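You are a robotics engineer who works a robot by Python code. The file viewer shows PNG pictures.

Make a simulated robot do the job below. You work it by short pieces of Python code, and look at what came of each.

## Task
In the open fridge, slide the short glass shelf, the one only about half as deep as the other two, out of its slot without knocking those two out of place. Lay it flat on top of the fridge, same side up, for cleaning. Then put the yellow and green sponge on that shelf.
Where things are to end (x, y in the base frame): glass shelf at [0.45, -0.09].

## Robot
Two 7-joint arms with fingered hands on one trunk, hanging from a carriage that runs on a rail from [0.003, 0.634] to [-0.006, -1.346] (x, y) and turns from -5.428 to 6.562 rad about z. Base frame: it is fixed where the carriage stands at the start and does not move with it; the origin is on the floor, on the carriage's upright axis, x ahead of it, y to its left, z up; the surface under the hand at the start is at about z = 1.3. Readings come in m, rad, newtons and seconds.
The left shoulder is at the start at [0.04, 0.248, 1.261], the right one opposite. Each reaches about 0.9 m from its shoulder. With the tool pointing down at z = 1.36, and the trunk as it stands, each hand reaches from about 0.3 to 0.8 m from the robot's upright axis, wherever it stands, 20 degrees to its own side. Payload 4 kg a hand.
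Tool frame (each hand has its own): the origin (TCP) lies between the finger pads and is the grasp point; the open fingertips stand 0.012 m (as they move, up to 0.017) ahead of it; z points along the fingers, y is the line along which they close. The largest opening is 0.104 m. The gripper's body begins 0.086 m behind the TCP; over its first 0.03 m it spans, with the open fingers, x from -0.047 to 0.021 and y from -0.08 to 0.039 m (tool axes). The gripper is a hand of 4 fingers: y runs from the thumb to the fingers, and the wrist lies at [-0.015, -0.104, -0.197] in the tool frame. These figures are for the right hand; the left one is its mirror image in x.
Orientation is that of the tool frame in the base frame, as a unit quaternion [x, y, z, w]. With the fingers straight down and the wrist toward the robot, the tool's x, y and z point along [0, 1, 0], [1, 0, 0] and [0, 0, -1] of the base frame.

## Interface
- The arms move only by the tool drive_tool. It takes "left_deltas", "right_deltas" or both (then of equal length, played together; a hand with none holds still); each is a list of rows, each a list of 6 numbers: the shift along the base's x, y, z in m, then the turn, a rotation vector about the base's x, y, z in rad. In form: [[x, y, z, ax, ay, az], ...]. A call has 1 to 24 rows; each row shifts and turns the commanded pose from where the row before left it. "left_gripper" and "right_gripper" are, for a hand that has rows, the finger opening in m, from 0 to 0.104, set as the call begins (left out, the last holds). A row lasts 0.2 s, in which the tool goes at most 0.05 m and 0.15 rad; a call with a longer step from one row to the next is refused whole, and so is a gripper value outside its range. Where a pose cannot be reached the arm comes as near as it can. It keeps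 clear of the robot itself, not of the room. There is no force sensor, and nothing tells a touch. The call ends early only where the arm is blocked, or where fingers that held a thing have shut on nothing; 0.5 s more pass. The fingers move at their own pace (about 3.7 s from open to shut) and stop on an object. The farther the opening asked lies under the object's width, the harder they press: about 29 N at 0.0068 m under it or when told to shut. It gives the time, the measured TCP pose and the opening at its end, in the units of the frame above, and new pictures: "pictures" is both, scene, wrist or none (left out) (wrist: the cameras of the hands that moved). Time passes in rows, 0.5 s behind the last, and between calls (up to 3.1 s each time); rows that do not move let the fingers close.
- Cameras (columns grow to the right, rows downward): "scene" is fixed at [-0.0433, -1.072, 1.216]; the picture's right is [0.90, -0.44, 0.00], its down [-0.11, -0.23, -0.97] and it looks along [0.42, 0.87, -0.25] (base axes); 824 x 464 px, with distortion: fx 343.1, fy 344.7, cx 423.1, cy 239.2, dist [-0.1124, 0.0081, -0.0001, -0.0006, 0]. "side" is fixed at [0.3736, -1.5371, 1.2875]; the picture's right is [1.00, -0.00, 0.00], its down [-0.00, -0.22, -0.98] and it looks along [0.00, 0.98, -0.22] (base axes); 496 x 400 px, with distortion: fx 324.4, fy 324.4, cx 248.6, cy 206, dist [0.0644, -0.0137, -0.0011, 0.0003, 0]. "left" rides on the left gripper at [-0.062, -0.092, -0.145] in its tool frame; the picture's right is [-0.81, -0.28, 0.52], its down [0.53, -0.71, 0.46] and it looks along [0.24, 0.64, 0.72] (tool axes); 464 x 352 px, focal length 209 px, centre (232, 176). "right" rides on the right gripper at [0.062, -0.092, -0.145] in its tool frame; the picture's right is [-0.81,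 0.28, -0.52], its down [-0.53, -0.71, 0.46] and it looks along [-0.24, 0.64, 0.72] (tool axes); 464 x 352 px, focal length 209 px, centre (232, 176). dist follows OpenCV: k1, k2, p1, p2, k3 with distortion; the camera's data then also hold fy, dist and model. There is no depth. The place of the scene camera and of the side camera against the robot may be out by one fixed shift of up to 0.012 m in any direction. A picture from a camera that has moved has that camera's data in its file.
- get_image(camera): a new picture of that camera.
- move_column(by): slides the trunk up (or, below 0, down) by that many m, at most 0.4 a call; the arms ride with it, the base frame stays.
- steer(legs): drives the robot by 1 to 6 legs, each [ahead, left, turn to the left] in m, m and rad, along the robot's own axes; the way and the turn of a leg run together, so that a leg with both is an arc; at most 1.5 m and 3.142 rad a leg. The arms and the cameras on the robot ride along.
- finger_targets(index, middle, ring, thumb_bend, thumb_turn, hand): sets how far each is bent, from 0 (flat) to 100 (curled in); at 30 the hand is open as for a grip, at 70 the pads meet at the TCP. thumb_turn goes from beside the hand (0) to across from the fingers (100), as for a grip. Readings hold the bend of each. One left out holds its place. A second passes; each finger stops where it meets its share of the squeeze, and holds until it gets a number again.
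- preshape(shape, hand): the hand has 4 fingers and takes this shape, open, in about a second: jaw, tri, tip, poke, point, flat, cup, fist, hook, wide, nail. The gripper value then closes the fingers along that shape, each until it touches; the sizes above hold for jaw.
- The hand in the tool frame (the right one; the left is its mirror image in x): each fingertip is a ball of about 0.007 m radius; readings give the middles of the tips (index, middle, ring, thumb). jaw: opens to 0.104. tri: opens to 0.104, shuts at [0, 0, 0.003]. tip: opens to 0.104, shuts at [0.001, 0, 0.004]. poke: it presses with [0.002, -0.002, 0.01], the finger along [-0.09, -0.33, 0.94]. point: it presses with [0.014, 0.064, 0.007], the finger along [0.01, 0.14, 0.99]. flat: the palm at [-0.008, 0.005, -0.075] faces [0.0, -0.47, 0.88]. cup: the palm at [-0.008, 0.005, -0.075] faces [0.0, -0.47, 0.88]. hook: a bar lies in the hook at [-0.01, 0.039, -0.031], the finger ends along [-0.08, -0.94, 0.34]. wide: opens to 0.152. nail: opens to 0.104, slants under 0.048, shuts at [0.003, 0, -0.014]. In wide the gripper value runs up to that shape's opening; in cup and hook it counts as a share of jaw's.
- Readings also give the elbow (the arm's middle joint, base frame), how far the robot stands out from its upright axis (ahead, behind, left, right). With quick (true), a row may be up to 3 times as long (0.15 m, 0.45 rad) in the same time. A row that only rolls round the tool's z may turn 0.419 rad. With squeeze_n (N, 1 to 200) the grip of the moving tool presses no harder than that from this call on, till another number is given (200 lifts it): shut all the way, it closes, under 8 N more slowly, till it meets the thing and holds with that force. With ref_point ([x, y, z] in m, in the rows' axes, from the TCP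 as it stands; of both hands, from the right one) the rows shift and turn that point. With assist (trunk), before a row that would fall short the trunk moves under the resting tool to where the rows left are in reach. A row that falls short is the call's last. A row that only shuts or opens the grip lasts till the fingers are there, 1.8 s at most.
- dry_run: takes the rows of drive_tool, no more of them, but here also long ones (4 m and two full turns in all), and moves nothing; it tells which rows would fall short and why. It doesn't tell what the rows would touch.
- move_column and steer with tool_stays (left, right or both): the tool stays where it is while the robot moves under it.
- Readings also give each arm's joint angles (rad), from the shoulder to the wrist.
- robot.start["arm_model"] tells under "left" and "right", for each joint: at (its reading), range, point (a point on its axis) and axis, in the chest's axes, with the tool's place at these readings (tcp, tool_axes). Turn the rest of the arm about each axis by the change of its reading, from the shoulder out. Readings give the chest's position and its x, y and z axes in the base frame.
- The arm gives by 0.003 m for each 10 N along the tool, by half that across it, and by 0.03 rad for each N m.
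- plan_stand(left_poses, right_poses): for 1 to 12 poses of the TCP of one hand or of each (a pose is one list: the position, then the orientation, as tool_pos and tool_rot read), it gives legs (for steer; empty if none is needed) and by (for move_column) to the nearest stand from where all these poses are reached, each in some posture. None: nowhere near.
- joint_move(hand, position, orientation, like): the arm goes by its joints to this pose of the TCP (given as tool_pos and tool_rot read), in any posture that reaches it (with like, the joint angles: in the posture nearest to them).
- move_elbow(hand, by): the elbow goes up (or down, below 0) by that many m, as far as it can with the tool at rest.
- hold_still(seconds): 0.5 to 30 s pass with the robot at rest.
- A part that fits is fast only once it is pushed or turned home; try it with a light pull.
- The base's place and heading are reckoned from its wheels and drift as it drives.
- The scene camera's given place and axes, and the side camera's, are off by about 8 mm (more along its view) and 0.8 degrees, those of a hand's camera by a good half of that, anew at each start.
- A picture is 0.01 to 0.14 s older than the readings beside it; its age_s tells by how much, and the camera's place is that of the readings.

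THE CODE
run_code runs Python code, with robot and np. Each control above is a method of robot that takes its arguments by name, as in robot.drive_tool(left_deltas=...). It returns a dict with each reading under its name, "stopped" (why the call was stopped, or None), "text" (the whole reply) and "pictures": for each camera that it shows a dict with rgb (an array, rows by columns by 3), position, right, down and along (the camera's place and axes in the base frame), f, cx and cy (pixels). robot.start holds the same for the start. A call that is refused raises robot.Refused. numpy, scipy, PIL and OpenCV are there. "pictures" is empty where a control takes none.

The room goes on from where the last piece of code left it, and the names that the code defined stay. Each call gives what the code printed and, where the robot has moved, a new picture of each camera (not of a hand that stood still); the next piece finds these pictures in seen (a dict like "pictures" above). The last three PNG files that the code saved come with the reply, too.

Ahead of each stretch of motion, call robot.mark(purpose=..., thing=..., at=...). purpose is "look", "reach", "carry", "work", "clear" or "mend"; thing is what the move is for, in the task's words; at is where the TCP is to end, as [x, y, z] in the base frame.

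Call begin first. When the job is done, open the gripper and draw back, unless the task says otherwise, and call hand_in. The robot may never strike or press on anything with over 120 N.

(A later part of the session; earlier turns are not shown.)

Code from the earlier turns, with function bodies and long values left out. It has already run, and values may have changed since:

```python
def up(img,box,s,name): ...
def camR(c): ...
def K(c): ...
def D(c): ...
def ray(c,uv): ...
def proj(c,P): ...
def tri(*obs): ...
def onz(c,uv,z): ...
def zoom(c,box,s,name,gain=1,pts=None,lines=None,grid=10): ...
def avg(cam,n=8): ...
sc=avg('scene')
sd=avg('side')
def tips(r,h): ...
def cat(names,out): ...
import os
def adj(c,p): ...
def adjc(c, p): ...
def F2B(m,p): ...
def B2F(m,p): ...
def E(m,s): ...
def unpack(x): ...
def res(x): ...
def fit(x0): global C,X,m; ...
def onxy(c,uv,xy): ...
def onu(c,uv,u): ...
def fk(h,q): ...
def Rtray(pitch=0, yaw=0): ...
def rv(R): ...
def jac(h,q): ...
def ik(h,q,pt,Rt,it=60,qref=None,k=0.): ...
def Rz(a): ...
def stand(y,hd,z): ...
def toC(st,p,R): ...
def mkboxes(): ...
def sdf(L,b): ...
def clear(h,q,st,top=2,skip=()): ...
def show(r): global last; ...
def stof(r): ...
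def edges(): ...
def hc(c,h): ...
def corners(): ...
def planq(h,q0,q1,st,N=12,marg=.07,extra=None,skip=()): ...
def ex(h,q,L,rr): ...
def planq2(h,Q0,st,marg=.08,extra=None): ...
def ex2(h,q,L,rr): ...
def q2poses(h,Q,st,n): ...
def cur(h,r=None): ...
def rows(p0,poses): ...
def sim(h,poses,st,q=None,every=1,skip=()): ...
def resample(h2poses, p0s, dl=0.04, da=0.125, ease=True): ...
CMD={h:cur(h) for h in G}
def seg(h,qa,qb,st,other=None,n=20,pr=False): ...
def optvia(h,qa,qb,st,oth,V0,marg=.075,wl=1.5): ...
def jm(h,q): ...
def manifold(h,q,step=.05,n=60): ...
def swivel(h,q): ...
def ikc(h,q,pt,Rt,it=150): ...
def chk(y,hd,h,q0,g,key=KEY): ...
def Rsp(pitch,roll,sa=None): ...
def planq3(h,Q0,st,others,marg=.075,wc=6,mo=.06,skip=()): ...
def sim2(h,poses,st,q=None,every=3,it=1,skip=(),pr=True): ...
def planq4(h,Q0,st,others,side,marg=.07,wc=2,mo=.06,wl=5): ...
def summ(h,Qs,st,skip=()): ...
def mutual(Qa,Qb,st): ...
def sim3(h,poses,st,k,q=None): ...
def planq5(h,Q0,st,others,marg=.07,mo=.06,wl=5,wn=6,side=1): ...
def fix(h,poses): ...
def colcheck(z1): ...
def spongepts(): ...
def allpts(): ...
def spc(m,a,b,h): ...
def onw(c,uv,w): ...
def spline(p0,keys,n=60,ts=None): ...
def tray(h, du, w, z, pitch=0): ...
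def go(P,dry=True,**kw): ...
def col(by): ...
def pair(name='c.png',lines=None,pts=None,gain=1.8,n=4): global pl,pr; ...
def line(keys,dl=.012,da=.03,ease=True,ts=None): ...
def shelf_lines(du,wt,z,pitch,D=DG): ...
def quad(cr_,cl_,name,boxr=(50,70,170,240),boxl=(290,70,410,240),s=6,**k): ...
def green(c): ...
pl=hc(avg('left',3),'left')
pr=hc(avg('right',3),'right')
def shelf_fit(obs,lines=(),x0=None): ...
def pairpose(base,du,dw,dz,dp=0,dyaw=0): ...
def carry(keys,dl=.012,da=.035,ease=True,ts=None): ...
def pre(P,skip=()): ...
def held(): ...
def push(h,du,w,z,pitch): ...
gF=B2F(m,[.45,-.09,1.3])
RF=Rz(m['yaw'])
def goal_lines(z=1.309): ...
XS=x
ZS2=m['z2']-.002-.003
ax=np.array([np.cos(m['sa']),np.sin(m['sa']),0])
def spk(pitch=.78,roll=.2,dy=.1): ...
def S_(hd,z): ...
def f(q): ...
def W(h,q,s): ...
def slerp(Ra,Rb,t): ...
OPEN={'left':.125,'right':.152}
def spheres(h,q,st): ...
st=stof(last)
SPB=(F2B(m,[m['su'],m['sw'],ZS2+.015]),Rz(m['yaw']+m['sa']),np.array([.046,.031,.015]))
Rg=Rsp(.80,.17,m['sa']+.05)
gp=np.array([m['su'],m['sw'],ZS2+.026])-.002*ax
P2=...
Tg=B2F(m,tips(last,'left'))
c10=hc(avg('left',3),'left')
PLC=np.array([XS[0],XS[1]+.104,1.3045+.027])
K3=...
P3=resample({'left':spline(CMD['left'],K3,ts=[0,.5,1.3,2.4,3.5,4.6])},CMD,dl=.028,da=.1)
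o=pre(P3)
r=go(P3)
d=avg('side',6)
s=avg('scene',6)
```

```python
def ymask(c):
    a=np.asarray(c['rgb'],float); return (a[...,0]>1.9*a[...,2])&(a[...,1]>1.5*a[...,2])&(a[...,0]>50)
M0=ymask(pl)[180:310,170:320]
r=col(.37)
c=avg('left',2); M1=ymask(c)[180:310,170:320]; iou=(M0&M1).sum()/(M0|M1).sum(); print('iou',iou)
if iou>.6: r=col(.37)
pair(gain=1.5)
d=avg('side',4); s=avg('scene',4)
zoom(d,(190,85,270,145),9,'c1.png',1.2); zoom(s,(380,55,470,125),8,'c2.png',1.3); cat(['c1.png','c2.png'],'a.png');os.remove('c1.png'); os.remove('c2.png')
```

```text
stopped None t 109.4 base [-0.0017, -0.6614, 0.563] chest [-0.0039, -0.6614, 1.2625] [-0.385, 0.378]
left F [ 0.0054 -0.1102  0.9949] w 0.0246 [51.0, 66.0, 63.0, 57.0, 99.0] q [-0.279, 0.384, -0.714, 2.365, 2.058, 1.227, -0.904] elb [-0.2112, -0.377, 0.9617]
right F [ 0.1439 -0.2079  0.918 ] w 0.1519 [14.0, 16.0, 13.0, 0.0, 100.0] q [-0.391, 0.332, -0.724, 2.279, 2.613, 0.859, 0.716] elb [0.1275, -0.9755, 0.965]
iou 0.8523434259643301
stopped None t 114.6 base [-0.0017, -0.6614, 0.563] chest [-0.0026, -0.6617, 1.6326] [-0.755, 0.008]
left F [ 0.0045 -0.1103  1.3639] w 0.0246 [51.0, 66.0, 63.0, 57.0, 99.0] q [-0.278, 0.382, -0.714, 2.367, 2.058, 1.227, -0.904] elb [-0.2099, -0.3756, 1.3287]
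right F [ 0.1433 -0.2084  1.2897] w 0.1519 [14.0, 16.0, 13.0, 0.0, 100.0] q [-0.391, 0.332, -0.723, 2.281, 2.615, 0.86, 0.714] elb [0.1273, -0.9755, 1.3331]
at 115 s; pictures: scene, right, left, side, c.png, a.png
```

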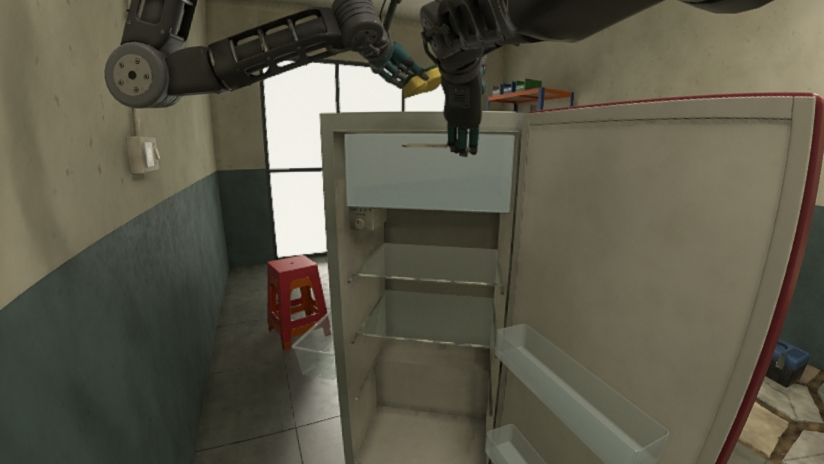

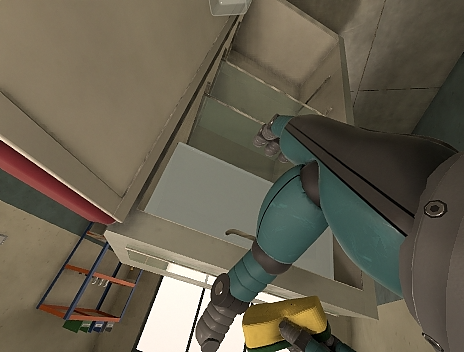

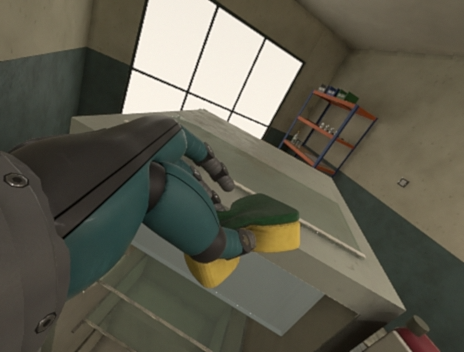

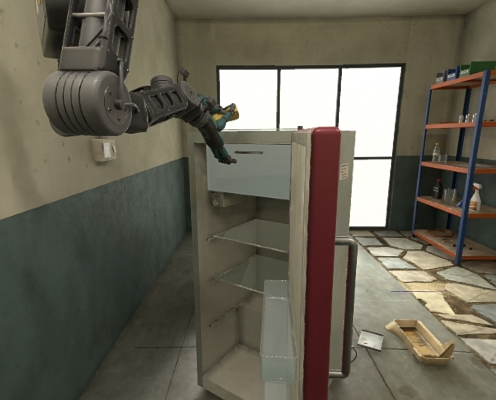

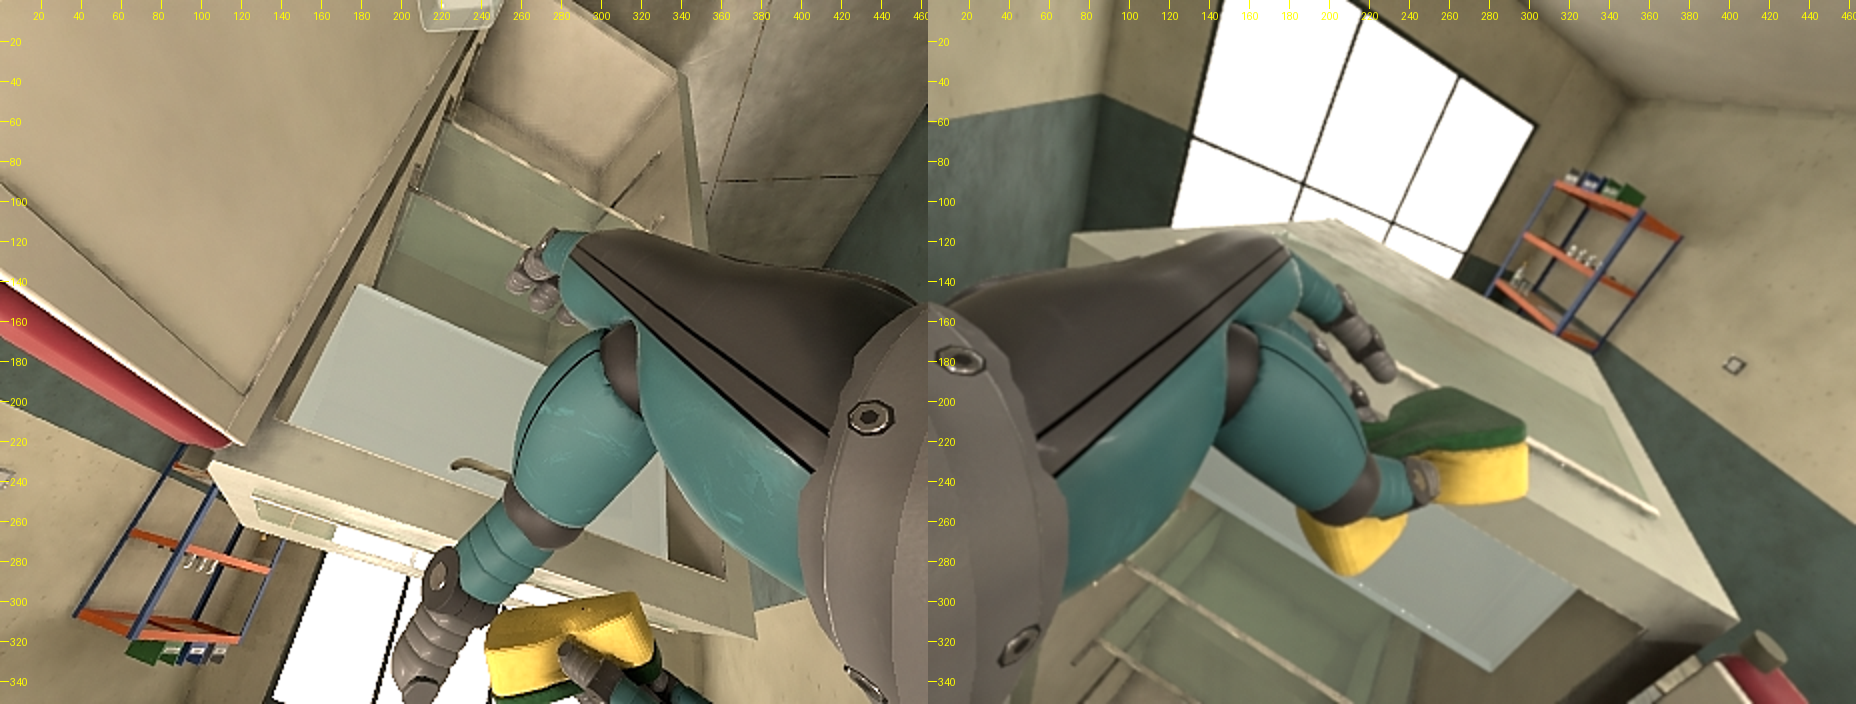

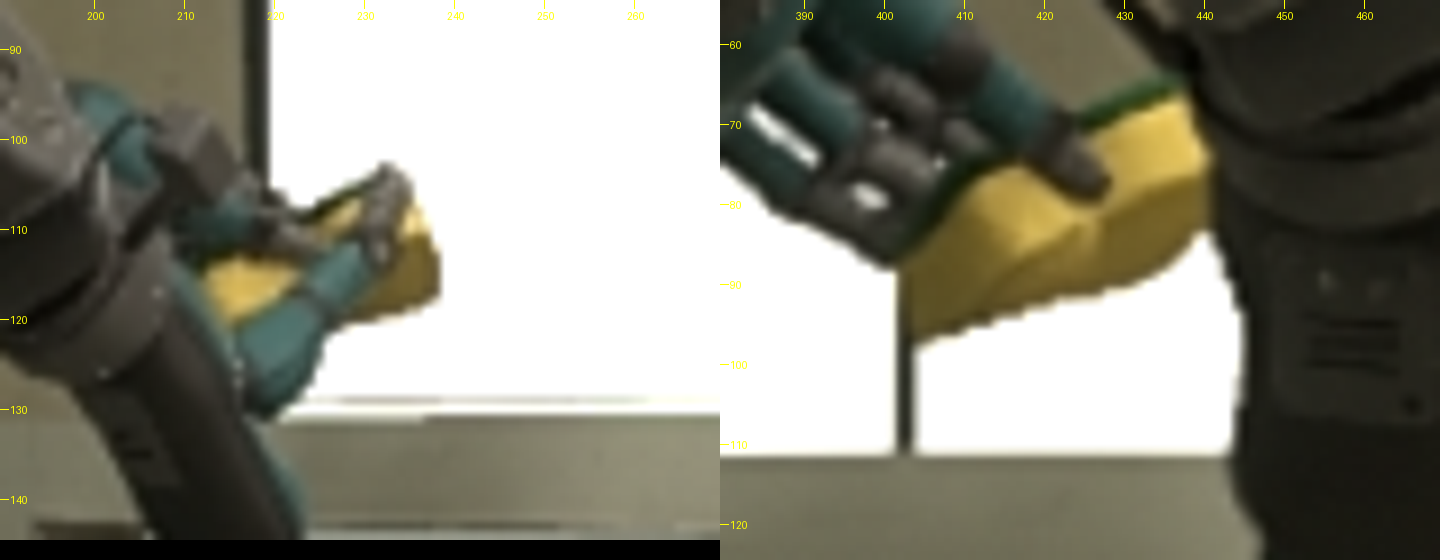

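```python
A,B=C['sc'],C['sd']
pts=[tri((pl,(299,249)),(pr,(242,324)),(A,(441,74.5))),tri((pr,(248,306)),(B,(238.3,118))),tri((A,(403.5,98)),(pr,(317,295))),tri((pl,(210,286)),(pr,(313,298)))]
p,R=cur('left'); PTt=np.array([R.T@(a[0]-p) for a in pts])
for a,t in zip(pts,PTt): print(B2F(m,a[0]),a[1],t)
for pit,rol in[(.8,.17),(.8,.33),(.85,.35),(.9,.35),(.85,.45)]:
    Rr=Rsp(pit,rol,m['sa']-.2); print(pit,rol,(PTt@Rr.T)[:,2],'thumb open',(Rr@[0,-.055,.004])[2],'ring',(Rr@[.028,.016,.001])[2],(Rr@[.028,.035,.005])[2],'centre',RF.T@Rr@PTt.mean(0))
```

```text
[ 0.0676 -0.1109  1.3684] [0.0031, 0.0063, 0.0076] [-0.0325 -0.04    0.0367]
[ 0.0458 -0.0638  1.347 ] [0.003, 0.003] [-0.0111  0.0046  0.0633]
[-0.0221 -0.1175  1.3182] [0.0, 0.0] [ 0.0533  0.0025 -0.0012]
[ 0.019  -0.1573  1.3303] [0.0007, 0.0007] [ 0.0302 -0.0508 -0.0071]
0.8 0.17 [-0.0104 -0.0364 -0.0353 -0.0243] thumb open -0.012133090141246219 ring -0.01722667620318351 -0.016840272513472025 centre [ 0.0172 -0.0077 -0.0266]
0.8 0.33 [-0.0164 -0.0342 -0.0335 -0.0315] thumb open -0.020536963511233547 ring -0.013949154128817857 -0.010506933538831148 centre [ 0.0145 -0.0042 -0.0289]
0.85 0.35 [-0.0195 -0.0362 -0.0313 -0.0311] thumb open -0.021682308659192684 ring -0.01257853182213714 -0.008886402729626418 centre [ 0.0131 -0.0043 -0.0295]
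0.9 0.35 [-0.0217 -0.0385 -0.0293 -0.0298] thumb open -0.021802723106622318 ring -0.01159932738722274 -0.008027612742141652 centre [ 0.0121 -0.005  -0.0299]
0.85 0.45 [-0.0229 -0.0342 -0.0297 -0.0352] thumb open -0.02662905743156935 ring -0.010356877234867855 -0.004798485142206164 centre [ 0.0113 -0.002  -0.0305]
at 115 s; pictures: none, as the robot has not moved
```

```python
Rp=Rsp(.84,.35,m['sa']+.05); PLC=np.array([XS[0]-.012,XS[1]+.104+.002,1.3385])
K4=[(F2B(m,[0,.02,1.378]),slerp(CMD['left'][1],Rp,.5)),(F2B(m,PLC+[0,-.025,.03]),Rp),(F2B(m,PLC),Rp)]
P4=resample({'left':spline(CMD['left'],K4,ts=[0,1.3,2.6,3.2])},CMD,dl=.025,da=.1); o=pre(P4); print(o['left'].max(0))
robot.mark(purpose='carry',thing='yellow and green sponge',at=[float(v) for v in F2B(m,PLC)])
r=go(P4); print(B2F(m,tips(last,'left')))
pair(gain=1.5)
d=avg('side',4); s=avg('scene',4)
zoom(d,(225,90,305,145),9,'c1.png',1.2); zoom(s,(380,65,470,125),8,'c2.png',1.3); cat(['c1.png','c2.png'],'a.png');os.remove('c1.png'); os.remove('c2.png')
```

```text
15 left ([('top', (0.009, 'thumb')), ('freezer', (0.049, 'thumb')), ('lwall', (0.153, 'fore')), ('wall', (0.178, 'elbow'))], array([ 0.44,  0.21, -0.47,  1.57,  2.42,  1.34, -1.26]), np.float64(0.09))
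[ 0.4417  0.3761 -0.4735  2.3644  2.4336  1.4279 -0.9312]
stopped None t 118.1 base [-0.0017, -0.6614, 0.563] chest [-0.0026, -0.6617, 1.6327] [-0.755, 0.008]
left F [-0.0122  0.1778  1.3376] w 0.0246 [51.0, 66.0, 63.0, 57.0, 99.0] q [0.443, 0.206, -0.473, 1.567, 2.426, 1.34, -1.265] elb [0.0064, -0.3001, 1.3538]
right F [ 0.1433 -0.2083  1.2901] w 0.1519 [14.0, 16.0, 13.0, 0.0, 100.0] q [-0.389, 0.332, -0.723, 2.283, 2.615, 0.86, 0.712] elb [0.1273, -0.9755, 1.3331]
left errF [ 0.0005  0.0008 -0.0009] [-0.002  0.002 -0.002]
[[-0.0324  0.2012  1.3486]
 [-0.024   0.1824  1.3275]
 [-0.0418  0.1749  1.3254]
 [ 0.0101  0.1667  1.3286]]
at 118 s; pictures: scene, left, side, c.png, a.png
```

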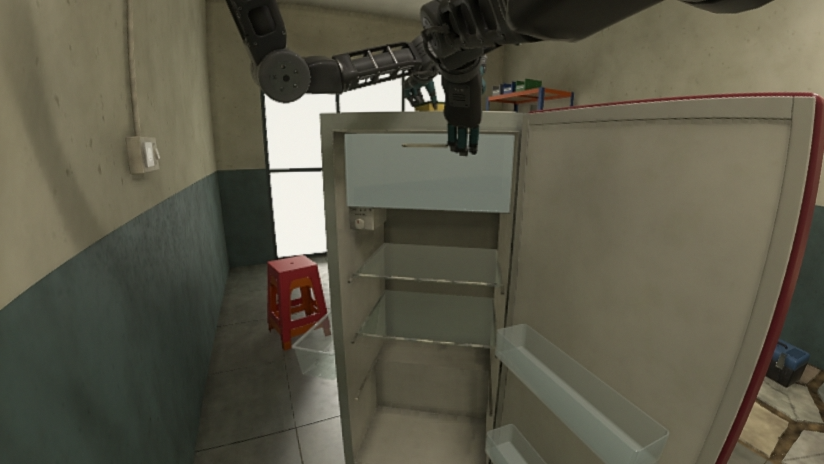

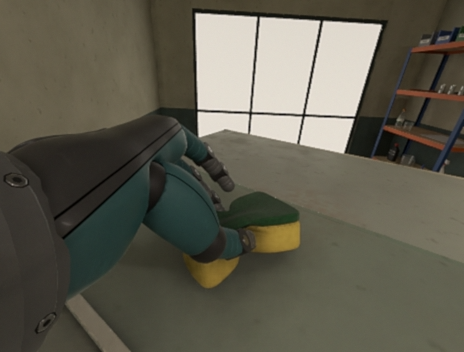

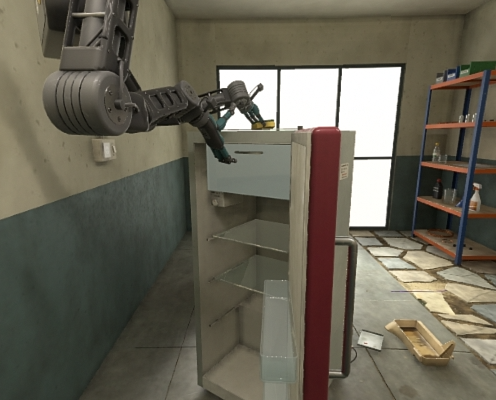

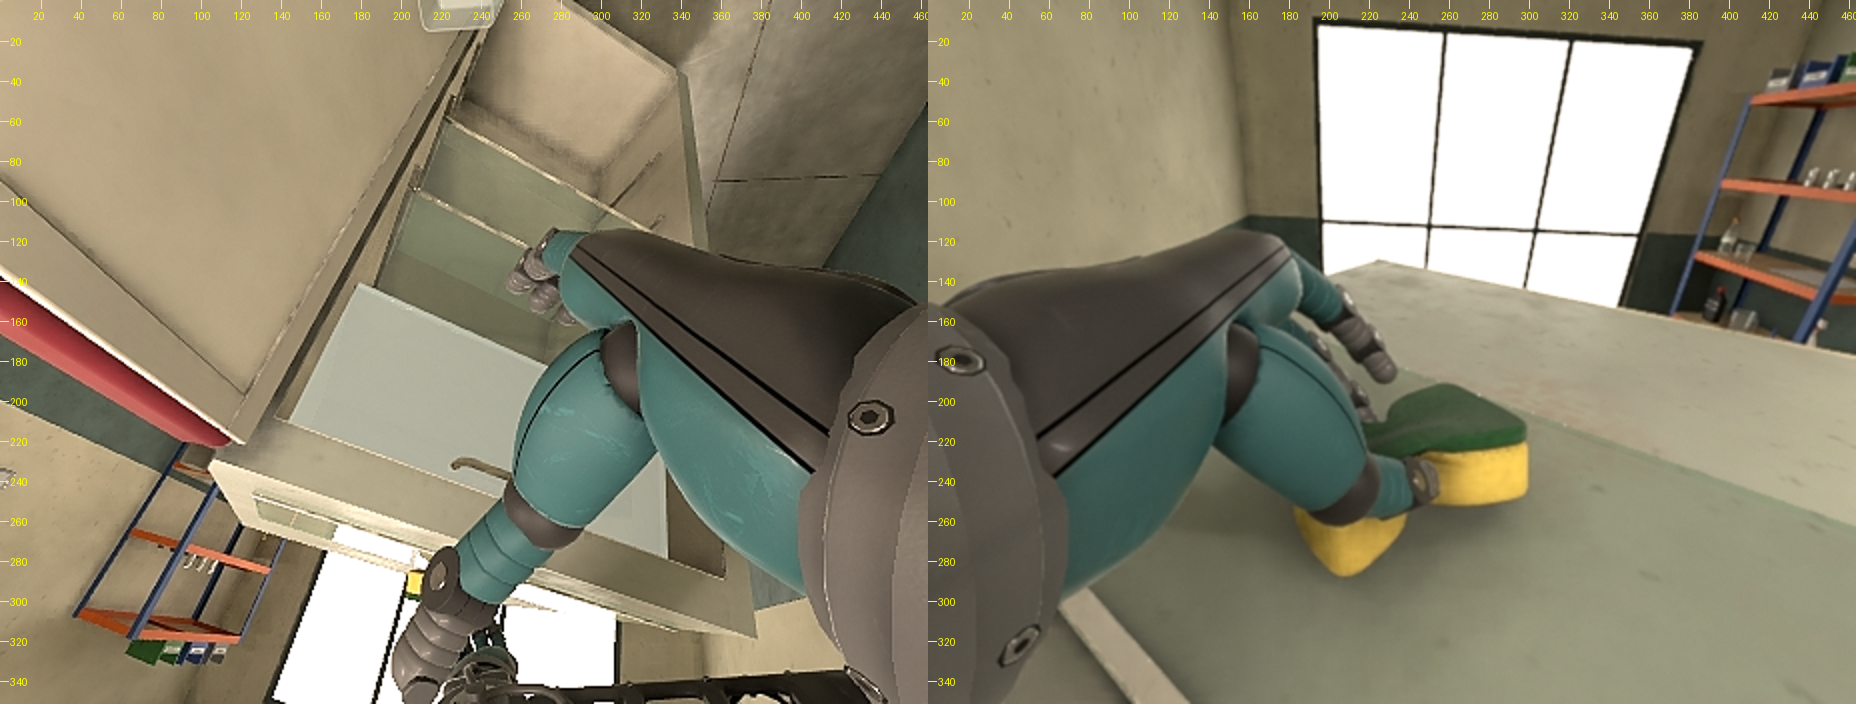

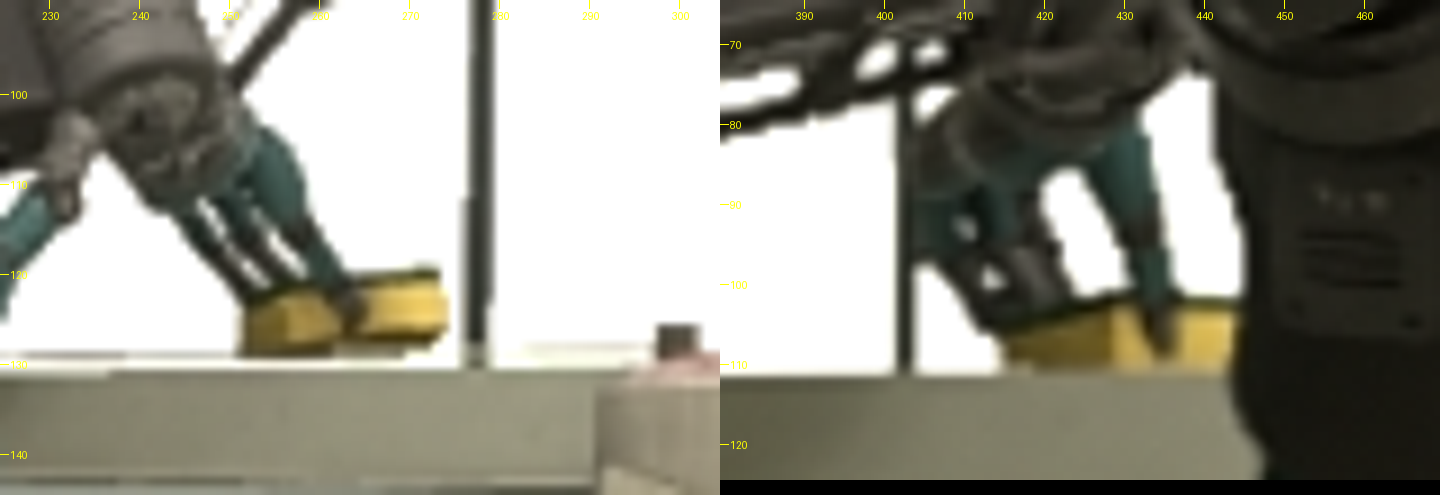

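```python
end=F2B(m,[-.05,-.03,1.44])
robot.mark(purpose='clear',thing='yellow and green sponge',at=[float(v) for v in end])
r=go({'left':[CMD['left']]},dry=False,left_gripper=.098); print(B2F(m,tips(last,'left')))
if r['left_gripper_width']>.075:
    K5=[(F2B(m,PLC+[-.008,-.012,.045]),Rp),(F2B(m,[-.035,.09,1.43]),Rsp(.8,.33,m['sa'])),(end,Rsp(.68,.3,m['sa']-.1))]
    P5=resample({'left':spline(CMD['left'],K5,ts=[0,.6,1.5,2.7])},CMD,dl=.03,da=.1); o=pre(P5)
    r=go(P5)
    pair(gain=1.4,pts=np.array([a for a,b in goal_lines(1.306)]))
```

```text
stopped None t 119.1 base [-0.0017, -0.6614, 0.563] chest [-0.0026, -0.6617, 1.6327] [-0.755, 0.008]
left F [-0.0131  0.1767  1.3381] w 0.0968 [32.0, 32.0, 33.0, 32.0, 99.0] q [0.443, 0.206, -0.475, 1.567, 2.428, 1.34, -1.264] elb [0.0064, -0.3001, 1.3538]
right F [ 0.1433 -0.2084  1.2901] w 0.1519 [14.0, 16.0, 13.0, 0.0, 100.0] q [-0.389, 0.332, -0.723, 2.283, 2.615, 0.86, 0.712] elb [0.1273, -0.9755, 1.3331]
left errF [-0.0005 -0.0004 -0.0004] [-0.003  0.001 -0.003]
[[-0.0502  0.214   1.359 ]
 [-0.0609  0.2065  1.3475]
 [-0.072   0.1965  1.3402]
 [ 0.0307  0.1446  1.3163]]
11 left ([('top', (0.019, 'thumb')), ('freezer', (0.059, 'thumb')), ('lwall', (0.153, 'fore'))], array([ 0.01,  0.42, -0.53,  2.47,  2.44,  1.55, -1.36]), np.float64(0.11))
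stopped None t 121.7 base [-0.0017, -0.6614, 0.563] chest [-0.0026, -0.6617, 1.6331] [-0.755, 0.008]
left F [-0.0487 -0.0301  1.4403] w 0.0959 [32.0, 32.0, 32.0, 34.0, 98.0] q [0.005, 0.394, -0.515, 2.463, 2.433, 1.531, -1.382] elb [-0.1399, -0.322, 1.3278]
right F [ 0.1434 -0.2084  1.2902] w 0.1519 [14.0, 16.0, 13.0, 0.0, 100.0] q [-0.391, 0.332, -0.723, 2.281, 2.615, 0.86, 0.714] elb [0.1293, -0.9726, 1.3348]
left errF [ 0.0013 -0.0001  0.0003] [-0.004  0.002 -0.005]
at 122 s; pictures: scene, left, side, c.png
```

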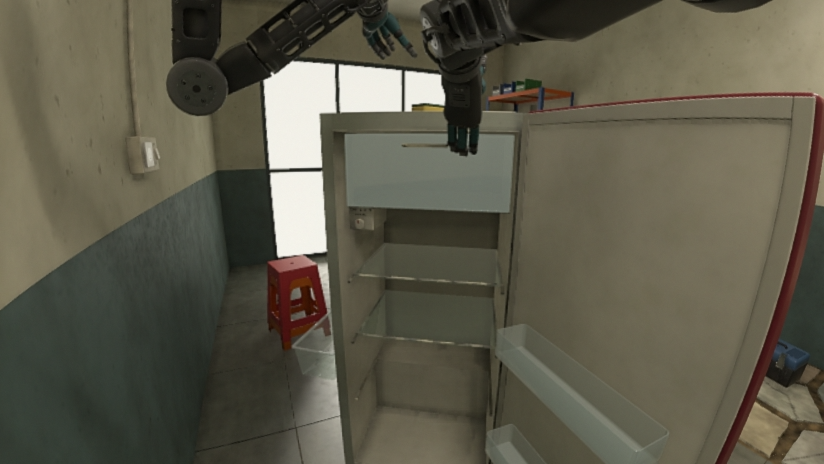

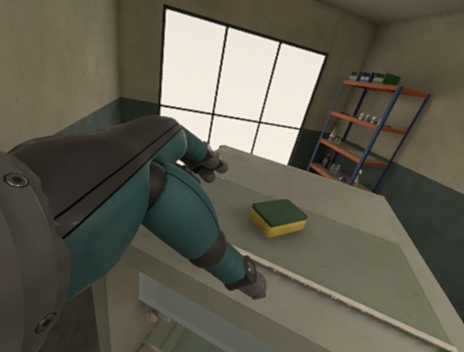

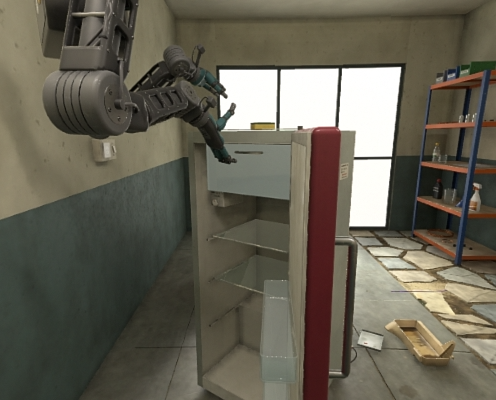

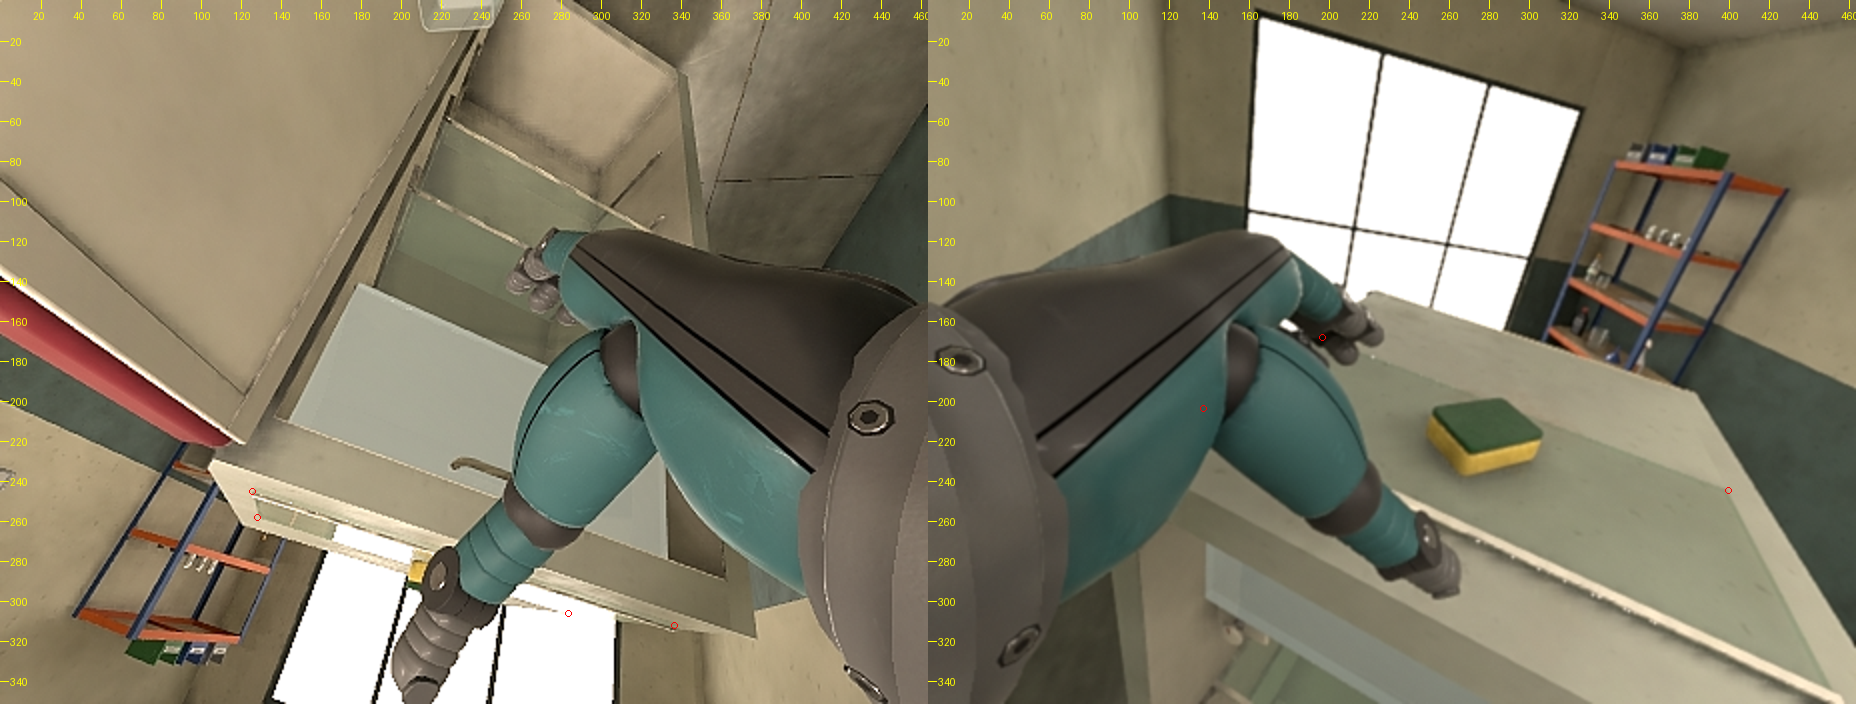

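```python
fr=B2F(m,onz(pl,(456,349.5),1.3075)); rr_=B2F(m,onz(pl,(398.5,244.5),1.3045)); fm=B2F(m,onz(pl,(234,247),1.3075)); rm=B2F(m,onz(pl,(230,181),1.3045))
print('shelf edges F',fr,rr_,fm,rm,'goal F',gF)
print('centre',F2B(m,[(fr[0]+rr_[0])/2-m['Ws'],(fr[1]+rr_[1]+fm[1]+rm[1])/4,1.3]))
print('sponge',onz(pl,(279,211),1.335),B2F(m,onz(pl,(279,211),1.335)))
s=avg('scene',6); d=avg('side',6)
zoom(sc,(260,90,824,464),1,'c1.png',1.3,grid=50);zoom(s,(260,90,824,464),1,'c2.png',1.3,grid=50);cat(['c1.png','c2.png'],'a.png');os.remove('c1.png'); os.remove('c2.png')
k=np.median(sc['rgb'][200:300,600:700])/np.median(s['rgb'][200:300,600:700])
zoom(np.abs(s['rgb']*k-sc['rgb'])*3,(260,90,824,464),2,'b.png',grid=50)
```

```text
shelf edges F [0.2396 0.0722 1.3075] [0.2399 0.2796 1.3045] [-0.054   0.0719  1.3075] [-0.1459  0.2796  1.3045] goal F [-0.0006  0.1736  1.3   ]
centre [ 0.4501 -0.0874  1.3   ]
sponge [ 0.4459 -0.082   1.335 ] [-0.0085  0.1778  1.335 ]
at 122 s; pictures: a.png, b.png
```

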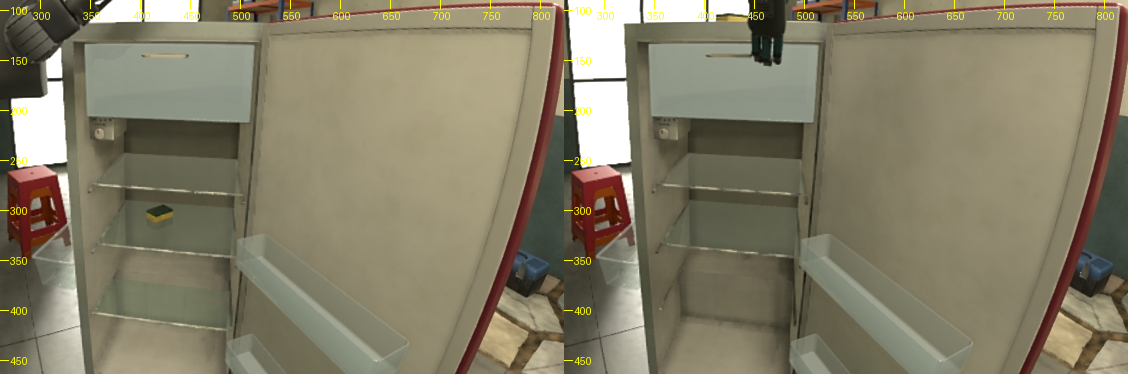

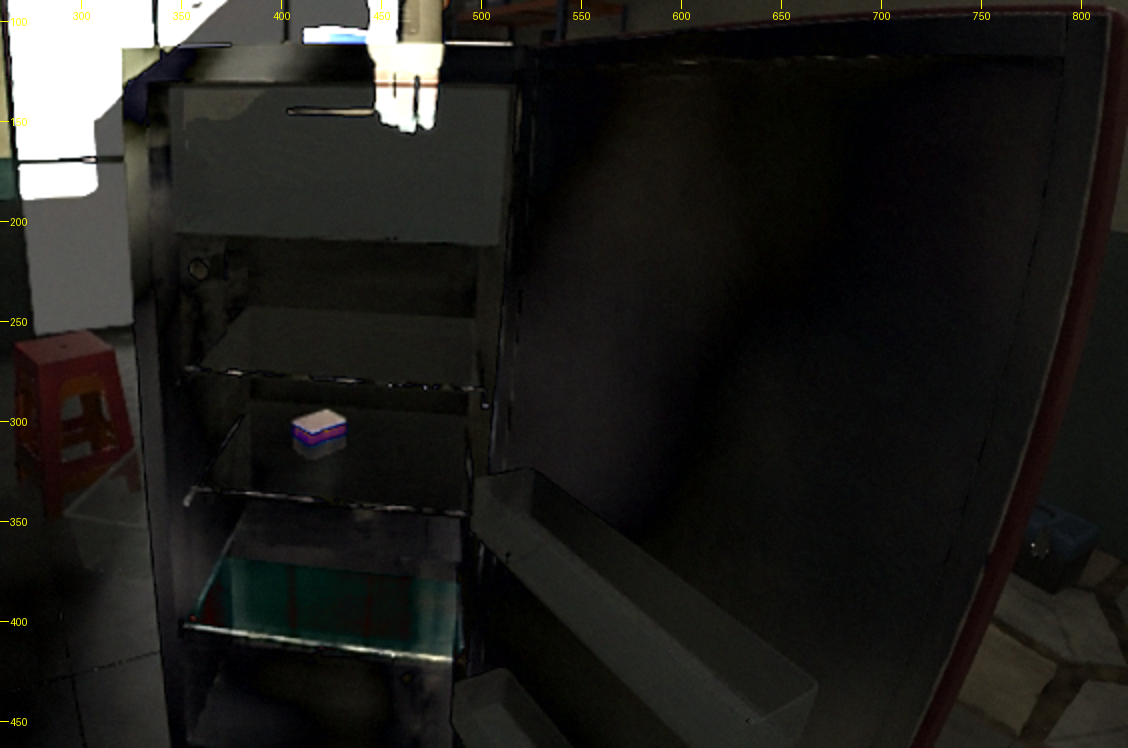

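Request:
hand_in()

```text
Handed in.
```

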